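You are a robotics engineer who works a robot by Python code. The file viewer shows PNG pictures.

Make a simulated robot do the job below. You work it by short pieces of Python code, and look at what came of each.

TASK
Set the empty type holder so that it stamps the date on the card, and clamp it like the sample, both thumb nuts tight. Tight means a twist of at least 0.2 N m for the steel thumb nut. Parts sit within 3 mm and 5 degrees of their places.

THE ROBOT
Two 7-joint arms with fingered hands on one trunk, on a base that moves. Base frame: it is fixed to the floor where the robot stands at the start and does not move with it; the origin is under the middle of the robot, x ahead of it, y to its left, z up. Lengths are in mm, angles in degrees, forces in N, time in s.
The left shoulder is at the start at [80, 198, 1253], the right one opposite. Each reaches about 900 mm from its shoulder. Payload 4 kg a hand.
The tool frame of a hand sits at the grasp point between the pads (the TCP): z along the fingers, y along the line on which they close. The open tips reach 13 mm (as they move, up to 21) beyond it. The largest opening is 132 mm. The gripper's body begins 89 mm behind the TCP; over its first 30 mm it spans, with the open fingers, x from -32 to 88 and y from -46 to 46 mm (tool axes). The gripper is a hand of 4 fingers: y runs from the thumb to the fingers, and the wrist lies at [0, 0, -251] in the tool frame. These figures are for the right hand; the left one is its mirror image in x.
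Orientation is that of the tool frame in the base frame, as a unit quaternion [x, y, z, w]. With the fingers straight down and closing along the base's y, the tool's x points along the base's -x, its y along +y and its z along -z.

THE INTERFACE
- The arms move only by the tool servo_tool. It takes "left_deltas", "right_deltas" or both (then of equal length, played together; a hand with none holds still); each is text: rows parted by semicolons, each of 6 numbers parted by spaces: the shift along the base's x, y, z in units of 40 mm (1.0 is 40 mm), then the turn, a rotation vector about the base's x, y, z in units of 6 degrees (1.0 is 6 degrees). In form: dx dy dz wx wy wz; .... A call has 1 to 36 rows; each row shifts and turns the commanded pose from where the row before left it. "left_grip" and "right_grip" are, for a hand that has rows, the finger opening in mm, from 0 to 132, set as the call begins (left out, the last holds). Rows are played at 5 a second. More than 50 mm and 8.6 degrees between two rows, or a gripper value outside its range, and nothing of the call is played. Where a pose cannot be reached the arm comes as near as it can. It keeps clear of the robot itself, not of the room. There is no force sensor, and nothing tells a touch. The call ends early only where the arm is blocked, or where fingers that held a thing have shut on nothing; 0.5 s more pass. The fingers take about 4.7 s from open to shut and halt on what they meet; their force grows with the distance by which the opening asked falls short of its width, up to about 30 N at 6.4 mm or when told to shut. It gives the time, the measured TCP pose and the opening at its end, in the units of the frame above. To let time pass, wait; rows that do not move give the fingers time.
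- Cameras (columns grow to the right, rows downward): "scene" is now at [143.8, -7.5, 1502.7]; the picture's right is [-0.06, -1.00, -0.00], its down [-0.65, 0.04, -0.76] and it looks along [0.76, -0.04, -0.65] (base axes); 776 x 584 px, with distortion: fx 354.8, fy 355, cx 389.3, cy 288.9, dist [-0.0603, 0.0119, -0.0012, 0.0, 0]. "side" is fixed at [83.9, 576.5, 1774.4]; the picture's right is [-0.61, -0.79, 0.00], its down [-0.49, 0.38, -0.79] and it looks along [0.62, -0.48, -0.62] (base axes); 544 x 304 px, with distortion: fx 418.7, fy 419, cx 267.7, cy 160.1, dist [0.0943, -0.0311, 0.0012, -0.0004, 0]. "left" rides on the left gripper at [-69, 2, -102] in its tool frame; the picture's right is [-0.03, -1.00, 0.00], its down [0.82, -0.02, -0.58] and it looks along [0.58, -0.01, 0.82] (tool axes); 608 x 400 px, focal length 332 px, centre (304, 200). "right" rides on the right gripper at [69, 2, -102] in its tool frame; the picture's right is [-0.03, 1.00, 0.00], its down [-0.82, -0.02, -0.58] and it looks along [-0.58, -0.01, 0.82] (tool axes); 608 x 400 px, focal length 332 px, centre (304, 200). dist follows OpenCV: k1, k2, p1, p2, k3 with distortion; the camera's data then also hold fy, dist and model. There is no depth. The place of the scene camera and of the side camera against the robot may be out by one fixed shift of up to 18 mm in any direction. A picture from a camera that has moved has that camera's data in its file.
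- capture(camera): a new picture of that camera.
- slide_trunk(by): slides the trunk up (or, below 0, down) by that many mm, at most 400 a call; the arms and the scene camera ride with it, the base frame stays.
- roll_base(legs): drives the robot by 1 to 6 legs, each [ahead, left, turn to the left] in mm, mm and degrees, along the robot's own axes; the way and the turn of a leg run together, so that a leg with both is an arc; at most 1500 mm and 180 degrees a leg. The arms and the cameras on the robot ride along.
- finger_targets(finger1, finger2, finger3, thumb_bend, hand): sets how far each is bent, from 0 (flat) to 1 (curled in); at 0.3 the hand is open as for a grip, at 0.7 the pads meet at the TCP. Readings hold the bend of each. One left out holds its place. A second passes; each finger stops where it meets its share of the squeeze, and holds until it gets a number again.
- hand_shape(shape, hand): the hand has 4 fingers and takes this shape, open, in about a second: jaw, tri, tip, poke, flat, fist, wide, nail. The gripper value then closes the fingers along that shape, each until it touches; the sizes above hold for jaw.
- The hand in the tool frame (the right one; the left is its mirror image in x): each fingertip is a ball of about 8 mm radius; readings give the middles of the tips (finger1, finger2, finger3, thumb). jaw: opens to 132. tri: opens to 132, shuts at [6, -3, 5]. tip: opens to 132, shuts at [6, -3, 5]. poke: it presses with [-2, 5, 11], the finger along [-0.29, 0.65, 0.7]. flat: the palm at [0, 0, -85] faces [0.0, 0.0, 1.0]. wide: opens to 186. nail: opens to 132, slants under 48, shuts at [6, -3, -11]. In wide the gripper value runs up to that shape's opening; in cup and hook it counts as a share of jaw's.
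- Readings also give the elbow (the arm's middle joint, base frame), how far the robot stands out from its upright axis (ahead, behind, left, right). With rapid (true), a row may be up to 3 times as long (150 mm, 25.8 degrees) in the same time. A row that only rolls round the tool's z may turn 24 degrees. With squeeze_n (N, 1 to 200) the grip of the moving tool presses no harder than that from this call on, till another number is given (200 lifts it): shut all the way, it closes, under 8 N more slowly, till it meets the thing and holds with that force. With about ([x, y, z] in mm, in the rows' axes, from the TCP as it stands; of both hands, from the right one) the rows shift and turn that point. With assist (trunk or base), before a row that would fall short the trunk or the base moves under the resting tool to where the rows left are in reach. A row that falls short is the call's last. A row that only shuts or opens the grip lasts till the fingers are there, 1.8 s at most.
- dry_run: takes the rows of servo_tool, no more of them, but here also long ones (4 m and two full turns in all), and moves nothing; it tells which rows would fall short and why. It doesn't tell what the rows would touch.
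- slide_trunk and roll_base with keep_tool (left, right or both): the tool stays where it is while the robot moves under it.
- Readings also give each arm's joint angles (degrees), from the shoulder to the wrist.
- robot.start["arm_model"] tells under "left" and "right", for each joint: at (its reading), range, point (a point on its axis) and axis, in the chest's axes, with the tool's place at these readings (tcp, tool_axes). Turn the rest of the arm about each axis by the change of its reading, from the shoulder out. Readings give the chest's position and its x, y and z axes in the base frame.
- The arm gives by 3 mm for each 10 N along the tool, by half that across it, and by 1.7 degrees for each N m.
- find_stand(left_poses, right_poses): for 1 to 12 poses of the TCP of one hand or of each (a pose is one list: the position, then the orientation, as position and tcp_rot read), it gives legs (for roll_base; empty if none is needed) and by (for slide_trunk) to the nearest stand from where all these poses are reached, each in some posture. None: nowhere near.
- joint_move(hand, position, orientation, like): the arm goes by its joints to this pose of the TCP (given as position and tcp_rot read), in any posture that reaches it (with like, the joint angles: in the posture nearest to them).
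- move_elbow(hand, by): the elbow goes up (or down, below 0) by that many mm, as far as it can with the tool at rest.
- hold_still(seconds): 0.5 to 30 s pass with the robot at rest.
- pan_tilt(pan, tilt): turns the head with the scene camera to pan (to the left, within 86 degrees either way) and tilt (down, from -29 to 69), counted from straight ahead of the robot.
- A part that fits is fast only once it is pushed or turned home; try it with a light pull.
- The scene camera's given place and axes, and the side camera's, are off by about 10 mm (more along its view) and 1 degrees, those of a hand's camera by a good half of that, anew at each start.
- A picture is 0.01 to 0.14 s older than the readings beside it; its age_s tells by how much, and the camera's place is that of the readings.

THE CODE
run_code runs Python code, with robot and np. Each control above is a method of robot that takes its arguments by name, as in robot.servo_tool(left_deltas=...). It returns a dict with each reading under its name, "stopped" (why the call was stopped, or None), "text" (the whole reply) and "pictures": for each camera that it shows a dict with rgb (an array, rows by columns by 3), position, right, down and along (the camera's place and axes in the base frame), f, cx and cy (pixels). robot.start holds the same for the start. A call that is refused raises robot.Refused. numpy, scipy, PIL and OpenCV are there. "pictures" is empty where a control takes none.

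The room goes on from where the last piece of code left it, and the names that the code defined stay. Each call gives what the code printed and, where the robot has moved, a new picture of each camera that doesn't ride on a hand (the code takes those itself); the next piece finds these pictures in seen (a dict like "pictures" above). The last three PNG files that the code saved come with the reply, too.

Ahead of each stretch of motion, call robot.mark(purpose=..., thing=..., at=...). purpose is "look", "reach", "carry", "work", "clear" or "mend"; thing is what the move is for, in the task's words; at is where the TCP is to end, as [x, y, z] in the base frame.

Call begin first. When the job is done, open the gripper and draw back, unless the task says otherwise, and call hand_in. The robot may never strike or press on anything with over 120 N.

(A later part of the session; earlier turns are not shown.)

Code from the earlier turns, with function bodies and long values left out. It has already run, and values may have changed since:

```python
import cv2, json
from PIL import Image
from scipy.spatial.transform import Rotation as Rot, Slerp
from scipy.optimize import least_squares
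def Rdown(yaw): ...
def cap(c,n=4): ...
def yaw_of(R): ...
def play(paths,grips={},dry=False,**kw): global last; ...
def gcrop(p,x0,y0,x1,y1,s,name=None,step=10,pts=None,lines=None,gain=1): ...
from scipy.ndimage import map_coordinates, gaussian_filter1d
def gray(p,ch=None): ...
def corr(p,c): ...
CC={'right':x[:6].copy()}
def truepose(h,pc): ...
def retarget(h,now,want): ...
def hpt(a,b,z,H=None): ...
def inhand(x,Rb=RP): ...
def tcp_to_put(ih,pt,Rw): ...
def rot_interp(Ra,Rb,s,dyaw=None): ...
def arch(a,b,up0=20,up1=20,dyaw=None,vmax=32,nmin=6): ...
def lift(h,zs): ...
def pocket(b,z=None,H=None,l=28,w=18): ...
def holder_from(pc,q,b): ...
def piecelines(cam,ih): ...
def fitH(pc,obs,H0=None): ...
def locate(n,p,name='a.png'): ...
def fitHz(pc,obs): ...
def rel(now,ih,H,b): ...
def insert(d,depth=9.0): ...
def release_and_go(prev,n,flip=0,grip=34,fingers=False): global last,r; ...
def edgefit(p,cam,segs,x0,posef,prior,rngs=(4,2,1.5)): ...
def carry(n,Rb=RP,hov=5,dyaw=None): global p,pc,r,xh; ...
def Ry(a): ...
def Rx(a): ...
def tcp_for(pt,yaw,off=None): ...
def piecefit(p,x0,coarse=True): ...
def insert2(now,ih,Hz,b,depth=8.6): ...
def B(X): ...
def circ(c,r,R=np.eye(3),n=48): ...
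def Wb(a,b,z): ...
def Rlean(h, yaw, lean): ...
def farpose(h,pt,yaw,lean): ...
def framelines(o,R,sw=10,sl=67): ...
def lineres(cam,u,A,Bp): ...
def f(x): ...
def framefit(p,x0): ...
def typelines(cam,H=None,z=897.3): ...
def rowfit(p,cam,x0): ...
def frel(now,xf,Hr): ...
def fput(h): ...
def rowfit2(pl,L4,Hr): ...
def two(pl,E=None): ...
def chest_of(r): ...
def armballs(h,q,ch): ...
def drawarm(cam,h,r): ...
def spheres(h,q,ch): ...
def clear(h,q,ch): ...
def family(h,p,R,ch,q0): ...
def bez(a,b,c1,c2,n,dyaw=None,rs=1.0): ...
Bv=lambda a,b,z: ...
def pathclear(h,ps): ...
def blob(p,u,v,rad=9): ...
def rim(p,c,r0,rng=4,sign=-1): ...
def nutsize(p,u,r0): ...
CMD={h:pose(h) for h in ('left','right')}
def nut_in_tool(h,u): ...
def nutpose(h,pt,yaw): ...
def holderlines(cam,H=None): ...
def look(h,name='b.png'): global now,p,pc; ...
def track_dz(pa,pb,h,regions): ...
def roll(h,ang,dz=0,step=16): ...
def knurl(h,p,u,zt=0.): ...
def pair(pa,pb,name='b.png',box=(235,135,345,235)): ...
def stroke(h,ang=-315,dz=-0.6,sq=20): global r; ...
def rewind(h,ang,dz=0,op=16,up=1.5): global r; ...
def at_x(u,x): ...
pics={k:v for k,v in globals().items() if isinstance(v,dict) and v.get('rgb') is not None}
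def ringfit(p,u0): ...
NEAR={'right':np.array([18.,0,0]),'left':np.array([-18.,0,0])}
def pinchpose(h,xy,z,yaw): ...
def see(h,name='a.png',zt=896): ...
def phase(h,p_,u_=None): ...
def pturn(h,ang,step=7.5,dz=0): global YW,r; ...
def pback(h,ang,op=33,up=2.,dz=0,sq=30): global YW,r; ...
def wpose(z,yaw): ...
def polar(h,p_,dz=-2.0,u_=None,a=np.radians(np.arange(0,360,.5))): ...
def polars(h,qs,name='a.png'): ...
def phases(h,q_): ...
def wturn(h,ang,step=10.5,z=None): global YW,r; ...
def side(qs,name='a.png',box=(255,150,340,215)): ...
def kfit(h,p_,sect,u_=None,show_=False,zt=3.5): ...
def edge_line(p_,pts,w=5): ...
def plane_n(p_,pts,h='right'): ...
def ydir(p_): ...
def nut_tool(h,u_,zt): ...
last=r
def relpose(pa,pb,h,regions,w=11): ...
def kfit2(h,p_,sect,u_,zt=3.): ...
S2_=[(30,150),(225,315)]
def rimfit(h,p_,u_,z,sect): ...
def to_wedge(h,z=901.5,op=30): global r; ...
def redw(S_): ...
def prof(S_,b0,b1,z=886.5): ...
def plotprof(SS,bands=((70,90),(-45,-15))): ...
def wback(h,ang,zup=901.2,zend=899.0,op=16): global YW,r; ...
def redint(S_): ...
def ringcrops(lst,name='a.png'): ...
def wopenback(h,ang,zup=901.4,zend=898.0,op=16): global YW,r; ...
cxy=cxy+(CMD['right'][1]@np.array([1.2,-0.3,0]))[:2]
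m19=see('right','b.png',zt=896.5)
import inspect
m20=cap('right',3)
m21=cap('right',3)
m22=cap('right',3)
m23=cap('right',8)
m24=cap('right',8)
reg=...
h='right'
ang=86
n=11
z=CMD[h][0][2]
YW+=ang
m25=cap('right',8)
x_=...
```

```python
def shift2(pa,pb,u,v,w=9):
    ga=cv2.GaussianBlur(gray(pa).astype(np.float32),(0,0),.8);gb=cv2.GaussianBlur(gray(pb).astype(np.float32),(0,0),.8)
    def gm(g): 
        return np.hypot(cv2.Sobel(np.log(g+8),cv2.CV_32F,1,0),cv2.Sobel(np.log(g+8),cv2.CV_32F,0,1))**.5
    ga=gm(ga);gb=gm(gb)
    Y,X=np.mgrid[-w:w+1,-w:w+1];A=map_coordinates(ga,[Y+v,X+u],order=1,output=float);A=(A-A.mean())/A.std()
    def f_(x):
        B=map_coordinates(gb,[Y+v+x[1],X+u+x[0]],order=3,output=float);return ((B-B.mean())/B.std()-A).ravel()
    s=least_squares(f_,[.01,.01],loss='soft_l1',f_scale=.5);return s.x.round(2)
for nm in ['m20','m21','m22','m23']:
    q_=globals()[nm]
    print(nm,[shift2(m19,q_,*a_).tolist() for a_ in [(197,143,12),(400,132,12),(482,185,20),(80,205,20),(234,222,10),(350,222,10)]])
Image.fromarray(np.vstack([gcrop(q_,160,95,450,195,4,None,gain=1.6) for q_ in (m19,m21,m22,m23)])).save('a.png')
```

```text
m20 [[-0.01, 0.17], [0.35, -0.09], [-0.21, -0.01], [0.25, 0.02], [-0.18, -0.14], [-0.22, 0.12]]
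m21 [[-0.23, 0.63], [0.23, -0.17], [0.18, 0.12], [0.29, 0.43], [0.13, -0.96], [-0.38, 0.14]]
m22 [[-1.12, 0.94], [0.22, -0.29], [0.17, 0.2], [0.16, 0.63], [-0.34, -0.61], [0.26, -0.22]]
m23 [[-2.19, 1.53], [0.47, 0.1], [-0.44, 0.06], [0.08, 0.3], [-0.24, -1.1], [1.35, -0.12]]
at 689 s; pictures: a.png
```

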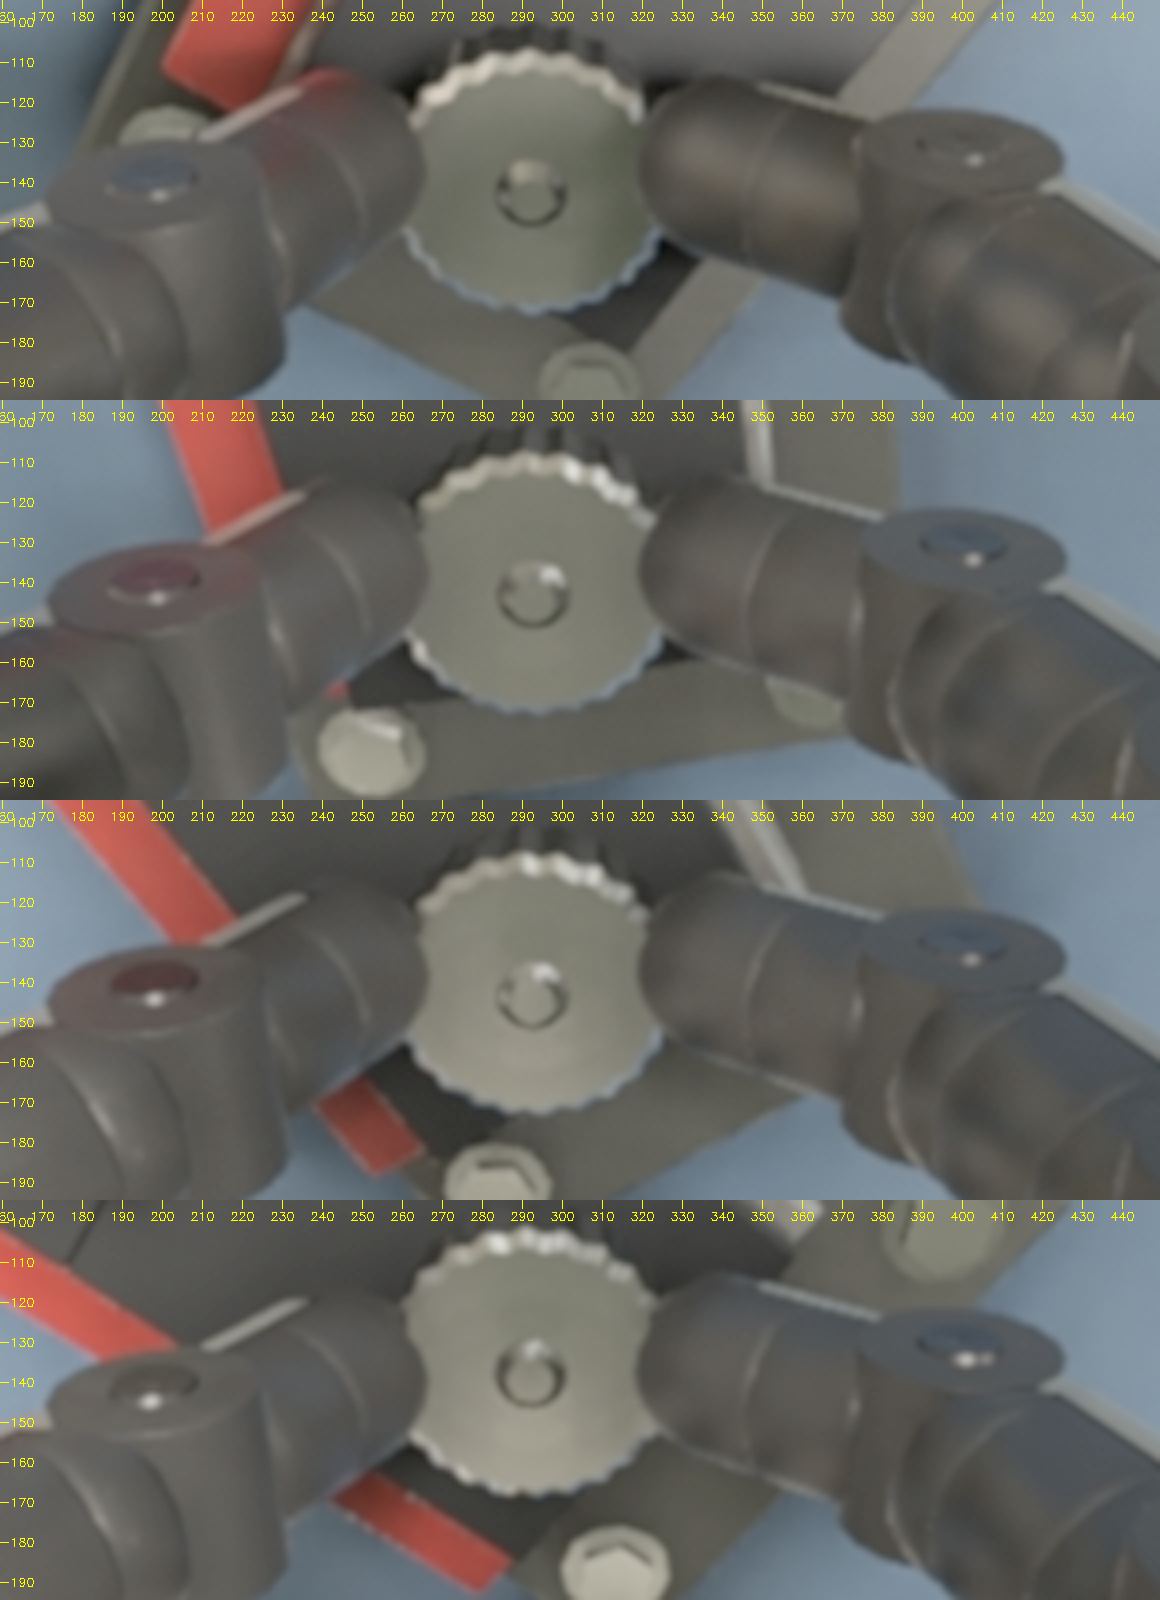

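```python
NEAR0=NEAR['right'].copy();cxy_old=cxy.copy()
d_=np.array([-.47,-.98,0]);cxy=cxy_old+d_[:2]
NEAR['right']=NEAR0+Rdown(131).T@d_+[0.5,0.5,0];NEAR['right'][2]=0
print(NEAR['right'],pinchpose('right',cxy,894.8,YW)[0]-CMD['right'][0])
r=play({'right':[pinchpose('right',cxy,894.6,YW)]*8},{'right':0},squeeze_n=200)
m26=cap('right',8);cm26=CMD['right']
side([m25,m26,m19],'a.png',(235,85,350,190))
gcrop(m25,0,0,608,400,2,'b.png',50,gain=1.2);gcrop(m26,0,0,608,400,2,'c.png',50,gain=1.2)
```

```text
[18.93  1.5   0.  ] [0.05 0.71 0.  ]
t 691.8 stopped None chest [244.0, -171.9, 1254.4]
right [801.8 -73.6 898.7] yaw 131.59 tilt [ 0.27 -0.25] w 14.4 
  tips [[17.7, 18.0, 4.3], [-17.8, 4.2, 3.5], [-17.9, -4.9, 4.1], [19.2, -16.2, 4.1]] bend [0.65, 0.72, 0.72, 0.64] 
  q [-25.8, 30.3, 28.7, 56.2, 64.6, -153.8, -124.3]
  err right [ 0.59 -0.1   4.1 ] [-0.25 -0.27  0.59]
at 692 s; pictures: scene, side, a.png, b.png, c.png
```

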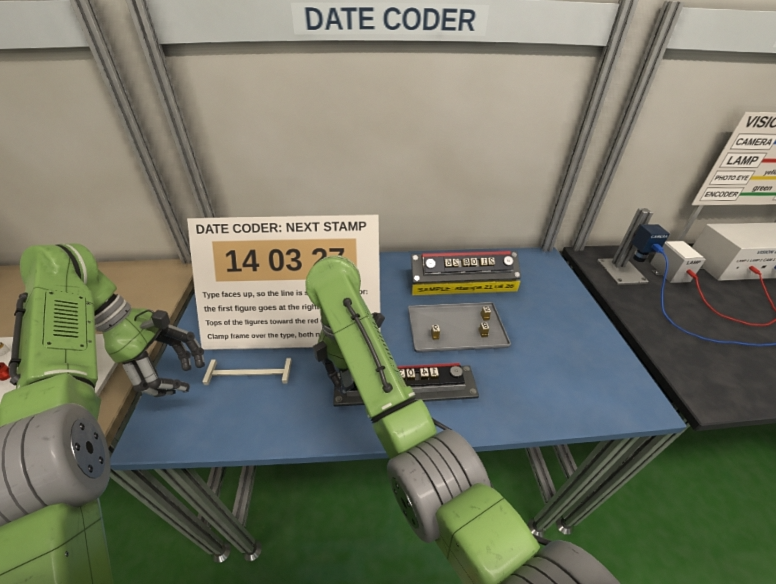

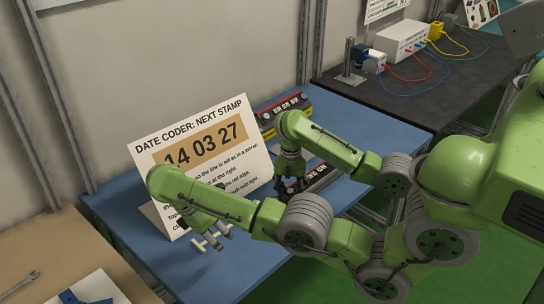

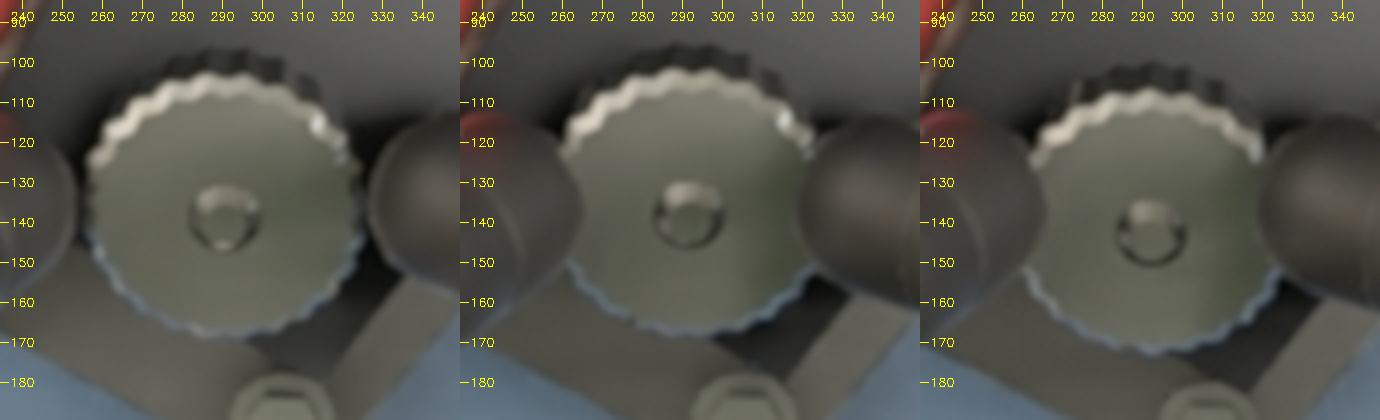

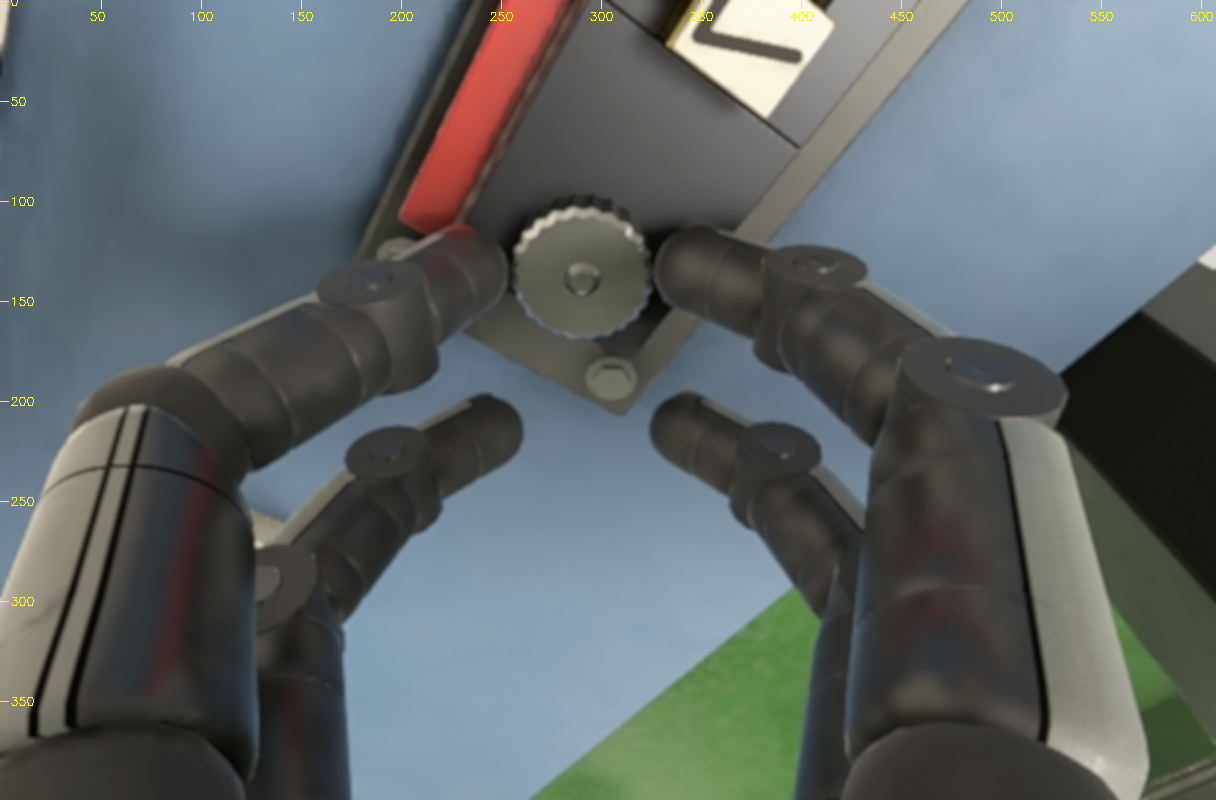

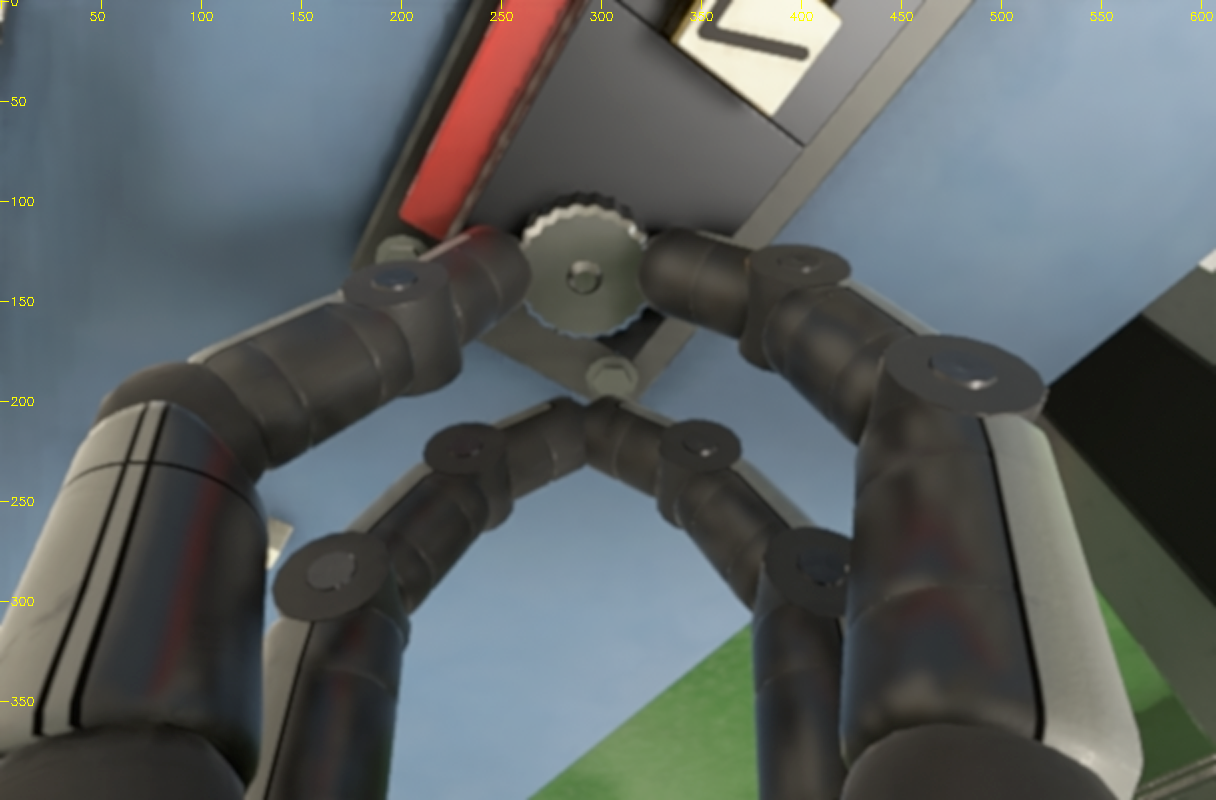

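```python
kfit2('right',m25,S2_,(290.5,139));kfit2('right',m26,S2_,(291.8,138))
LQ=[m26]
for k_ in range(2):
    pturn('right',-11,5.5)
    q_=cap('right',8);LQ.append(q_)
    kfit2('right',q_,S2_,(291.8,138))
side(LQ,'a.png',(235,85,350,190))
Image.fromarray(np.vstack([gcrop(q_,160,95,450,195,4,None,gain=1.6) for q_ in LQ])).save('b.png')
```

```text
yaw 131.42 hand 10.23 base 1.19 coh 0.99 d -0.04 0.00 [10.4 10.   9.8  9.6 10.4 10.2  9.5 10.7 10.5 10.3 10.3 10.1]
yaw 131.45 hand 10.34 base 1.10 coh 0.99 d -0.04 0.20 [11.2 10.7 10.3 10.2  8.8  7.3  9.5 10.5 10.3 10.5 10.7 10.7]
t 692.6 stopped None chest [243.2, -172.3, 1254.5]
right [804.3 -71.9 898.9] yaw 120.67 tilt [ 0.3  -0.17] w 14.5 
  tips [[17.7, 18.0, 4.3], [-17.8, 4.2, 3.5], [-17.9, -4.9, 4.1], [18.3, -15.3, 4.6]] bend [0.64, 0.72, 0.72, 0.64] 
  q [-25.7, 30.5, 29.7, 54.2, 62.5, -151.2, -115.8]
  err right [-0.03 -0.27  4.3 ] [-0.17 -0.3   0.67]
yaw 120.63 hand 5.52 base 10.11 coh 1.00 d -0.12 0.44 [7.  5.9 5.5 5.1 4.4 4.2 3.5 5.2 5.6 5.9 6.4 6.8]
t 693.4 stopped None chest [243.4, -172.1, 1254.7]
right [808.  -71.7 898.8] yaw 109.54 tilt [ 0.34 -0.52] w 14.5 
  tips [[17.7, 18.0, 4.3], [-17.8, 4.2, 3.5], [-17.9, -4.9, 4.1], [18.3, -15.3, 4.6]] bend [0.65, 0.72, 0.72, 0.64] 
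  q [-25.6, 31.1, 30.9, 51.3, 60.7, -149.4, -106.3]
  err right [ 0.25 -1.32  4.2 ] [-0.52 -0.33  0.54]
yaw 109.57 hand 4.07 base 0.50 coh 0.78 d -0.60 -0.36 [ 1.6  1.3  9.1 11.8 12.3  3.8  2.9  8.   4.8  6.   7.4  6. ]
at 693 s; pictures: scene, side, a.png, b.png
```

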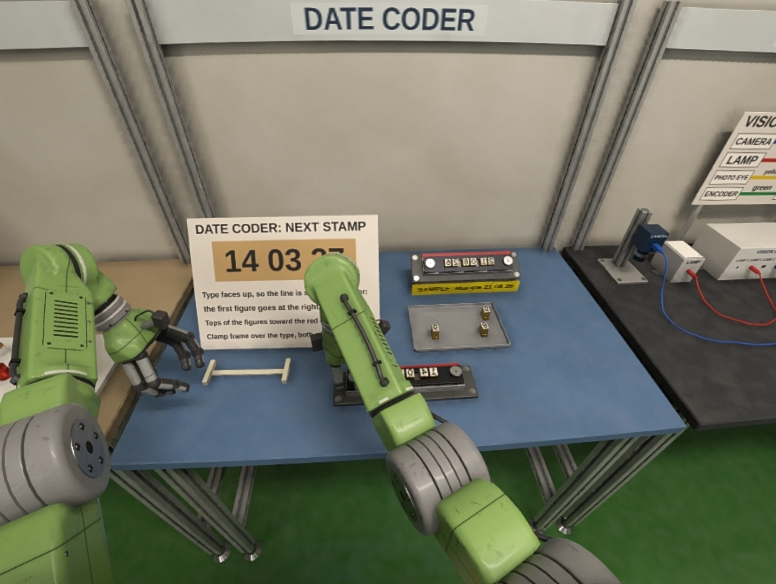

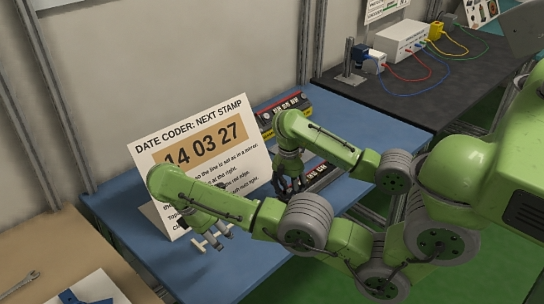

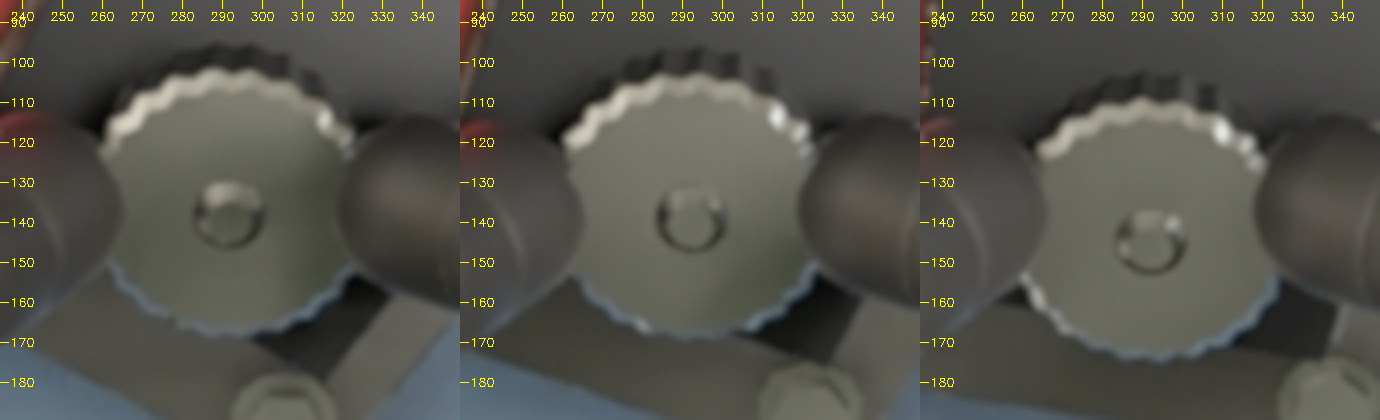

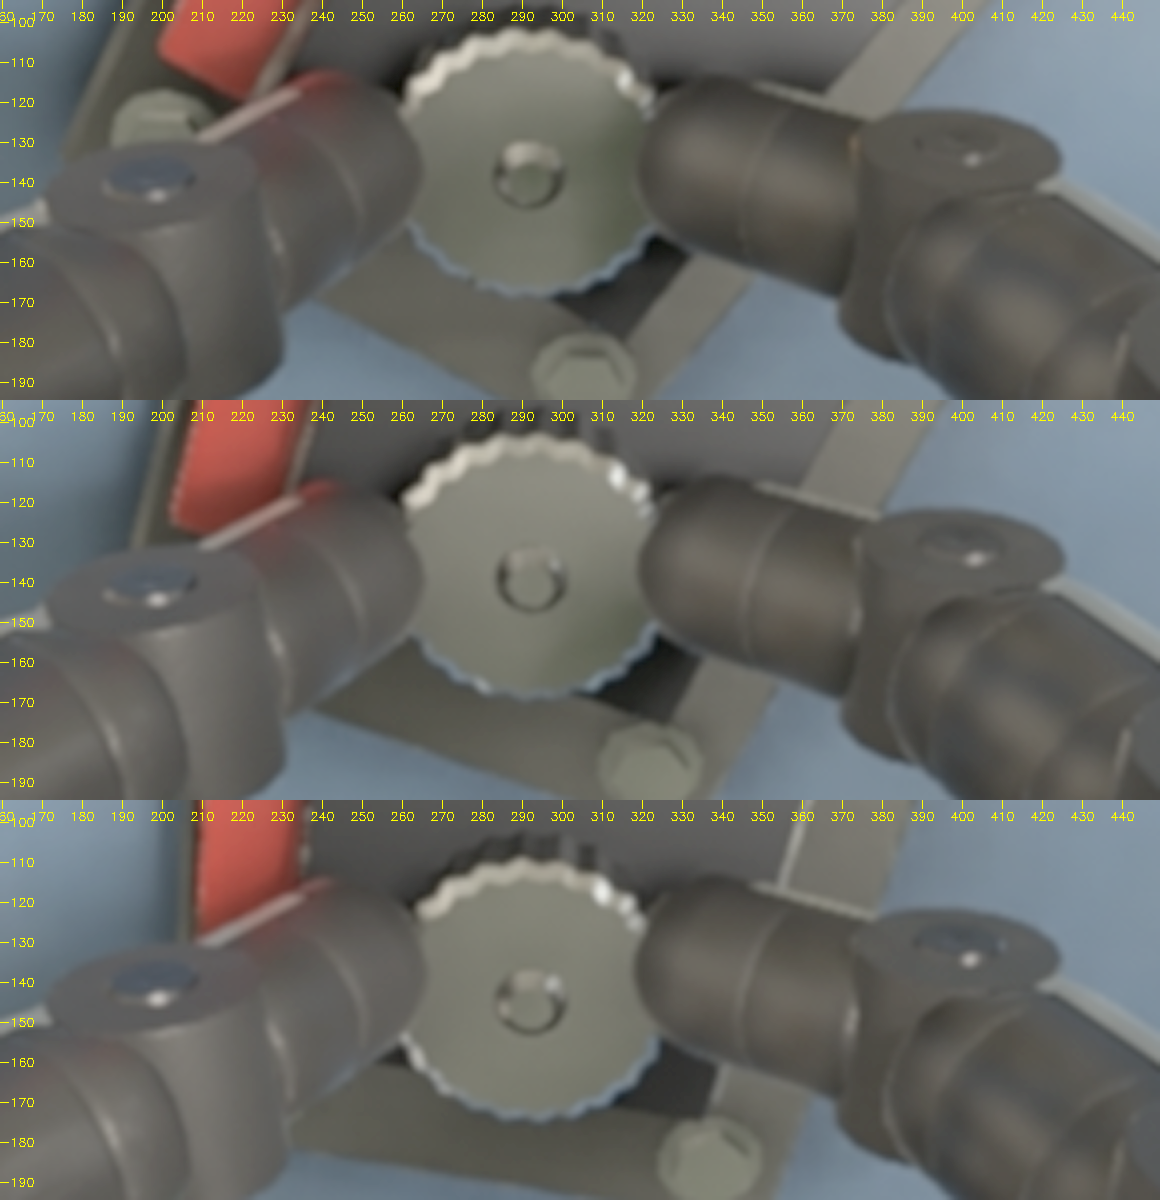

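```python
kfit2('right',LQ[2],S2_,(292.3,144.6))
def dot(q_,u,v):
    g=gray(q_).astype(float);w=3
    sub=g[v-4:v+5,u-4:u+5];j,i=np.unravel_index(np.argmax(cv2.GaussianBlur(sub,(0,0),1)),sub.shape);u=u-4+i;v=v-4+j
    Y,X=np.mgrid[v-w:v+w+1,u-w:u+w+1];G=g[v-w:v+w+1,u-w:u+w+1]
    f_=lambda z:(z[2]*np.exp(-(X-z[0])**2/2/z[3]**2-(Y-z[1])**2/2/z[4]**2)+z[5]+z[6]*(Y-v)-G).ravel()
    s=least_squares(f_,[u,v,40,1.3,1.1,G.min(),0]);return s.x[:2].round(2)
for nm,q_ in [(n_,globals()[n_]) for n_ in ['m19','m20','m21','m22','m23','m26']]+[('LQ1',LQ[1]),('LQ2',LQ[2])]:
    print(nm,dot(q_,198,144),dot(q_,402,134))
pics=[k for k,v in globals().items() if isinstance(v,dict) and 'rgb' in v and v['rgb'].shape==(400,608,3)]
print(pics)
```

```text
yaw 109.57 hand 13.35 base 6.21 coh 1.00 d 0.04 0.16 [14.2 14.  13.6 13.3 13.4 13.3 12.6 13.1 13.2 13.  13.1 13.5]
m19 [199.48 143.4 ] [403.22 134.47]
m20 [199.65 143.68] [403.48 134.46]
m21 [198.99 144.04] [402.84 134.46]
m22 [198.18 144.3 ] [402.33 134.45]
m23 [197.24 144.84] [401.13 134.44]
m26 [198.9  143.46] [402.78 134.43]
LQ1 [199.   144.46] [403.42 134.28]
LQ2 [199.11 144.23] [402.1  134.41]
Traceback (most recent call last):
  File "code181", line 10, in <module>
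    pics=[k for k,v in globals().items() if isinstance(v,dict) and 'rgb' in v and v['rgb'].shape==(400,608,3)]
                                                                                  ^^^^^^^^^^^^^^
AttributeError: 'NoneType' object has no attribute 'shape'
at 693 s; pictures: none, as the robot has not moved
```

```python
am=robot.start['arm_model']['right'];print(am)
print({k:v for k,v in last.items() if k not in('pictures','text')}.keys())
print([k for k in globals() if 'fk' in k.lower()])
pics=[k for k,v in globals().items() if isinstance(v,dict) and isinstance(v.get('rgb'),np.ndarray) and v['rgb'].shape==(400,608,3)]
print(pics)
```

```text
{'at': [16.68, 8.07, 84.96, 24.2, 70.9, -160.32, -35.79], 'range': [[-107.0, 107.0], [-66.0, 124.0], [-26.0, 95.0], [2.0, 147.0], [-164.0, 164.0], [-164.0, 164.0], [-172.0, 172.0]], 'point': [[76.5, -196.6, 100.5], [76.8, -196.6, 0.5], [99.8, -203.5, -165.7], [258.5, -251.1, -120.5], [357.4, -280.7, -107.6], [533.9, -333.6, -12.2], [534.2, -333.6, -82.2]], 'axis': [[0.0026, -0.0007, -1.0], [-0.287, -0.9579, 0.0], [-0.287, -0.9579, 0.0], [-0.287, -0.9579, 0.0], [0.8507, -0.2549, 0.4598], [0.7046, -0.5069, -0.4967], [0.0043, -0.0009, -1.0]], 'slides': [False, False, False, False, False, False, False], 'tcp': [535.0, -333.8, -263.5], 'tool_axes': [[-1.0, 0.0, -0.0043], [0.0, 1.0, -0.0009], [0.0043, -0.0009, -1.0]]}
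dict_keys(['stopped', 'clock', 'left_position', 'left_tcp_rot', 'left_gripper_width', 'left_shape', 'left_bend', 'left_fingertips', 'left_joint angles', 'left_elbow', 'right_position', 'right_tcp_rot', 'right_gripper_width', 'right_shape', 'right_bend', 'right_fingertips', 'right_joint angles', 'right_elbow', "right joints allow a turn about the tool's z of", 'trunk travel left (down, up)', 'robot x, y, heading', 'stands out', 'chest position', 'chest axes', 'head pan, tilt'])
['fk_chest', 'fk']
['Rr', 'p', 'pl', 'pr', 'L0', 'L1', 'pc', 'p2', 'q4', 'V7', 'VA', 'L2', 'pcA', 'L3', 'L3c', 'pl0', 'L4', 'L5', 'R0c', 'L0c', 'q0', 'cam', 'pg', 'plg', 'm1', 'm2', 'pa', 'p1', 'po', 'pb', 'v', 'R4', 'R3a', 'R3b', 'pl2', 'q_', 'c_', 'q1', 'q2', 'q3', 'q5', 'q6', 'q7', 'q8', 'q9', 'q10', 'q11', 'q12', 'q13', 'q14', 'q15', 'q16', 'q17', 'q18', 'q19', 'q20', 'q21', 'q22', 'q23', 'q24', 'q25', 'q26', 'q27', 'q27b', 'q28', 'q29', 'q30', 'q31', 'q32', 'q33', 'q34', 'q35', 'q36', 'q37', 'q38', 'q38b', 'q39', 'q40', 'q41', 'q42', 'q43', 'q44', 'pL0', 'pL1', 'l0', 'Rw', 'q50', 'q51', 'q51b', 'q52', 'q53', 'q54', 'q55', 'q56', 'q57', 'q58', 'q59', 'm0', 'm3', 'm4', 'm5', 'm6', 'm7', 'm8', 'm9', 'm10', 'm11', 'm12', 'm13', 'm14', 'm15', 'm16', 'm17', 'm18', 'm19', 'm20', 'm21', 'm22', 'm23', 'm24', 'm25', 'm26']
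at 693 s; pictures: none, as the robot has not moved
```

```python
CA=np.array(last['chest axes']);print(CA)
logs=[('m20',[-25.7, 33.6, 24.1, 57.4, 64.1, -153.4, -102.8],109,109.36),('m21',[-25.2, 33.8, 26.8, 52.7, 60.9, -149.2, -84.4],87,87.23),('m22',[-24.7, 34.0, 29.4, 48.1, 58.0, -145.6, -66.1],65,65.45),
('m23',[-24.3, 33.9, 32.2, 44.1, 55.7, -142.7, -48.9],45,45.53),('m24',[-24.3, 33.3, 34.1, 42.2, 55.0, -141.6, -49.1],45,44.92),('m25',[-25.7, 30.3, 28.8, 56.2, 64.6, -153.8, -124.2],131,131.45),
('m26',[-25.8, 30.3, 28.7, 56.2, 64.6, -153.8, -124.3],131,131.5),('LQ1',[-25.7, 30.5, 29.7, 54.2, 62.5, -151.2, -115.8],120,120.65),('LQ2',[-25.6, 31.1, 30.9, 51.3, 60.7, -149.4, -106.3],109,109.55)]
def fk2(q):
    p_=np.array(am['tcp']);R_=np.array(am['tool_axes']).T
    for i in range(6,-1,-1):
        ax=np.array(am['axis'][i]);ax/=np.linalg.norm(ax);M=Rot.from_rotvec(ax*np.radians(q[i]-am['at'][i])).as_matrix();o=np.array(am['point'][i]);p_=M@(p_-o)+o;R_=M@R_
    return p_,R_
for nm,q__,yc,ym in logs:
    p_,R_=fk2(q__);p_=CA.T@p_+[243.3,-172.6,1255];R_=CA.T@R_
    print(nm,p_,'fk-cmd %.2f meas-cmd %.2f'%(yaw_of(R_)-yc,ym-yc))
ims=[]
for n_ in ['q%d'%i for i in range(27,45)]+['q50','q51','q51b','q52','q53','q54','m16','m17','m18','m19']:
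    im=Image.fromarray(globals()[n_]['rgb'][90:190,170:430]).resize((390,150),Image.LANCZOS);a_=np.array(im);cv2.putText(a_,n_,(5,140),0,.6,(255,255,0),1);ims.append(a_)
Image.fromarray(np.vstack([np.hstack(ims[i:i+4]) for i in range(0,28,4)])).save('a.png')
```

```text
[[ 0.99  0.11 -0.  ]
 [-0.11  0.99 -0.  ]
 [ 0.    0.    1.  ]]
m20 [805.62 -70.78 901.05] fk-cmd 0.42 meas-cmd 0.36
m21 [812.14 -70.78 900.38] fk-cmd 0.13 meas-cmd 0.23
m22 [818.4  -72.61 899.49] fk-cmd 0.43 meas-cmd 0.45
m23 [823.56 -74.28 900.44] fk-cmd 0.56 meas-cmd 0.53
m24 [823.06 -73.93 900.16] fk-cmd -0.03 meas-cmd -0.08
m25 [799.43 -73.93 900.9 ] fk-cmd 0.23 meas-cmd 0.45
m26 [798.62 -73.33 900.11] fk-cmd 0.43 meas-cmd 0.50
LQ1 [802.08 -71.7  899.74] fk-cmd 0.66 meas-cmd 0.65
LQ2 [805.93 -71.84 900.17] fk-cmd 0.45 meas-cmd 0.55
at 693 s; pictures: a.png
```

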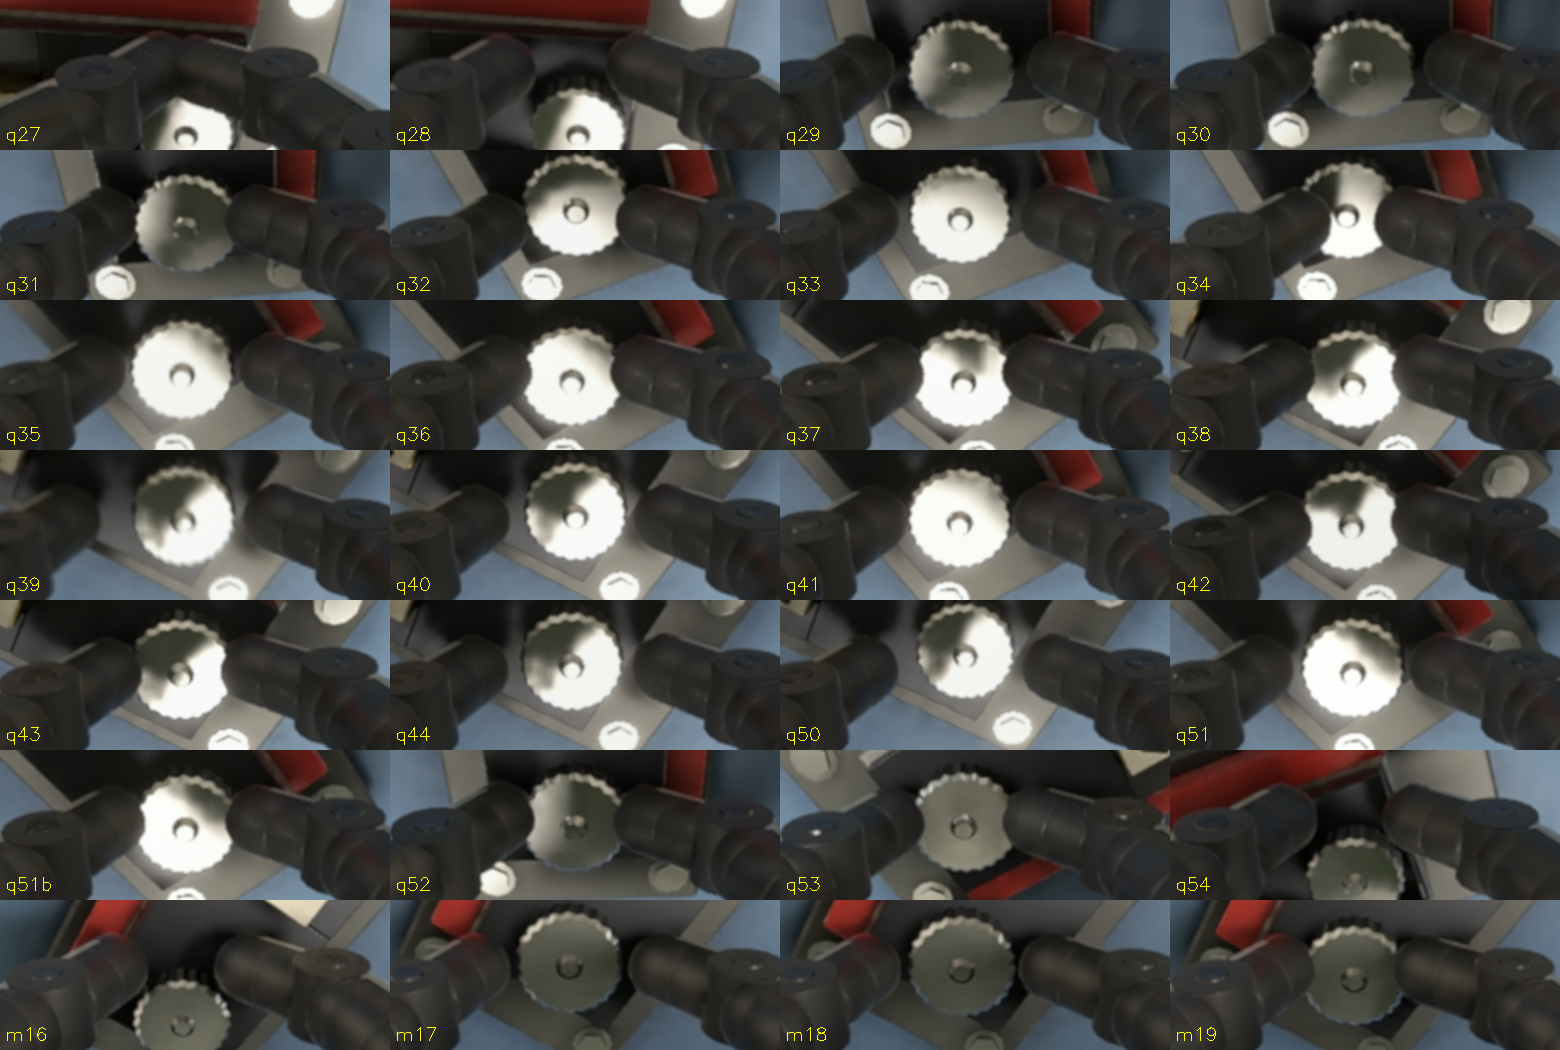

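```python
def nutc(q_):
    # centre of the nut from the knurl fit, by coarse search
    g=cv2.GaussianBlur(gray(q_).astype(np.float32),(0,0),1.);best=None
    a=np.radians(np.r_[np.arange(40,141,4),np.arange(220,321,4)])
    for u in np.arange(284,300,.5):
        for v in np.arange(128,156,.25):
            f=lambda k:map_coordinates(g,[v-0.6+(32.3+k)*np.sin(a),u+(34+k)*np.cos(a)],order=1)
            s=np.sqrt(np.clip(f(-1.5)-f(1.5),0,None)).sum()
            if best is None or s>best[0]: best=(s,u,v)
    return best[1:]
pturn('right',-11,5.5)
q_=cap('right',8);LQ.append(q_)
print([nutc(k_) for k_ in LQ],dot(q_,198,144),dot(q_,402,134))
side(LQ[1:],'a.png',(235,85,350,190))
```

```text
t 694.3 stopped None chest [242.9, -173.9, 1254.4]
right [811.7 -73.1 898.7] yaw 98.60 tilt [-0.03 -0.73] w 14.0 
  tips [[17.7, 18.0, 4.3], [-17.8, 4.2, 3.5], [-17.9, -4.9, 4.1], [17.7, -15.5, 4.1]] bend [0.65, 0.72, 0.72, 0.64] 
  q [-25.3, 31.7, 31.9, 48.6, 59.0, -147.4, -97.4]
  err right [ 0.35 -3.28  4.1 ] [-0.73  0.03  0.6 ]
[(np.float64(292.0), np.float64(136.0)), (np.float64(292.0), np.float64(137.0)), (np.float64(292.0), np.float64(142.75)), (np.float64(294.0), np.float64(148.25))] [200.54 144.59] [401.99 134.13]
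at 694 s; pictures: scene, side, a.png
```

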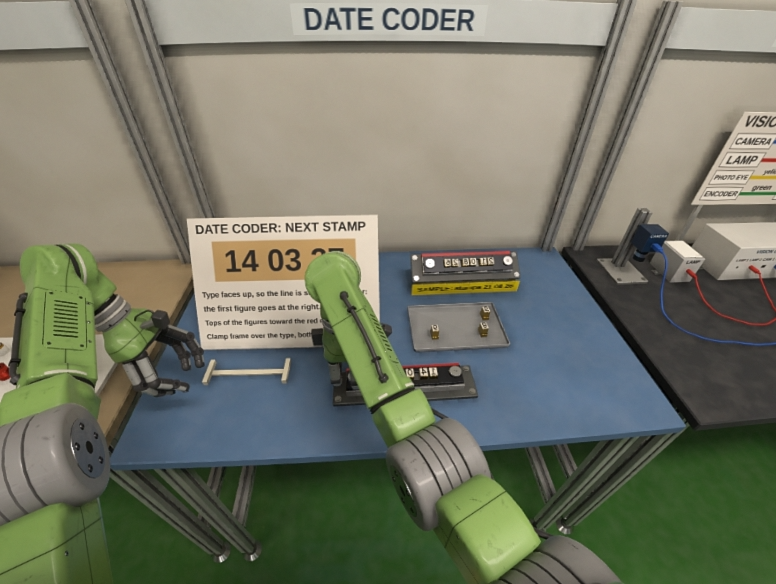

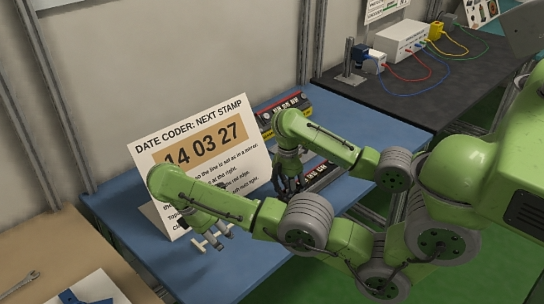

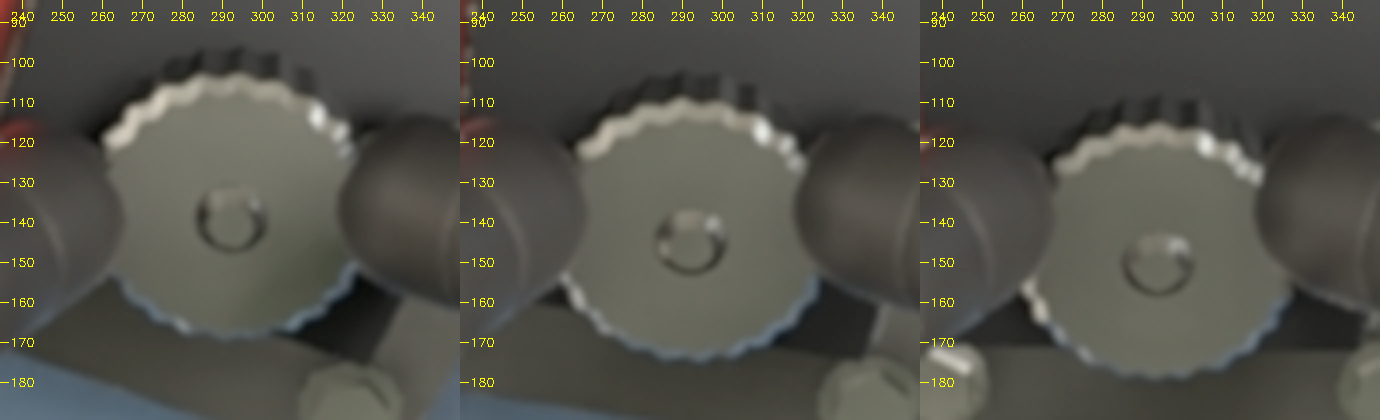

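```python
kfit2('right',LQ[3],S2_,(294.2,150.2))
robot.mark(purpose='clear',thing='left thumb nut',at=[float(v) for v in CMD['right'][0]+[0,0,4.5]])
r=play({'right':lift('right',[0,0,0,1,2.5,4.5,4.5])},{'right':29})
m27=cap('right',8)
gcrop(LQ[3],0,0,608,400,2,'b.png',50,gain=1.2);gcrop(m27,0,0,608,400,2,'c.png',50,gain=1.2)
print(nutc(m27))
```

```text
yaw 98.61 hand 2.99 base 5.62 coh 0.98 d 0.12 0.04 [3.4 4.1 5.  4.9 3.  3.2 3.6 2.8 2.4 1.9 2.3 2.6]
t 696.8 stopped None chest [244.7, -171.6, 1254.7]
right [813.1 -68.8 901.9] yaw 98.11 tilt [-0.05 -0.41] w 29.8 
  tips [[17.4, 23.0, 6.0], [-17.7, 21.7, 5.5], [-18.0, -21.9, 4.9], [18.0, -23.3, 4.8]] bend [0.61, 0.61, 0.62, 0.61] 
  q [-25.5, 31.7, 32.6, 48.2, 59.6, -147.7, -96.3]
  err right [1.75 1.02 2.8 ] [-0.41  0.05  0.11]
(np.float64(294.5), np.float64(134.25))
at 697 s; pictures: scene, side, b.png, c.png
```

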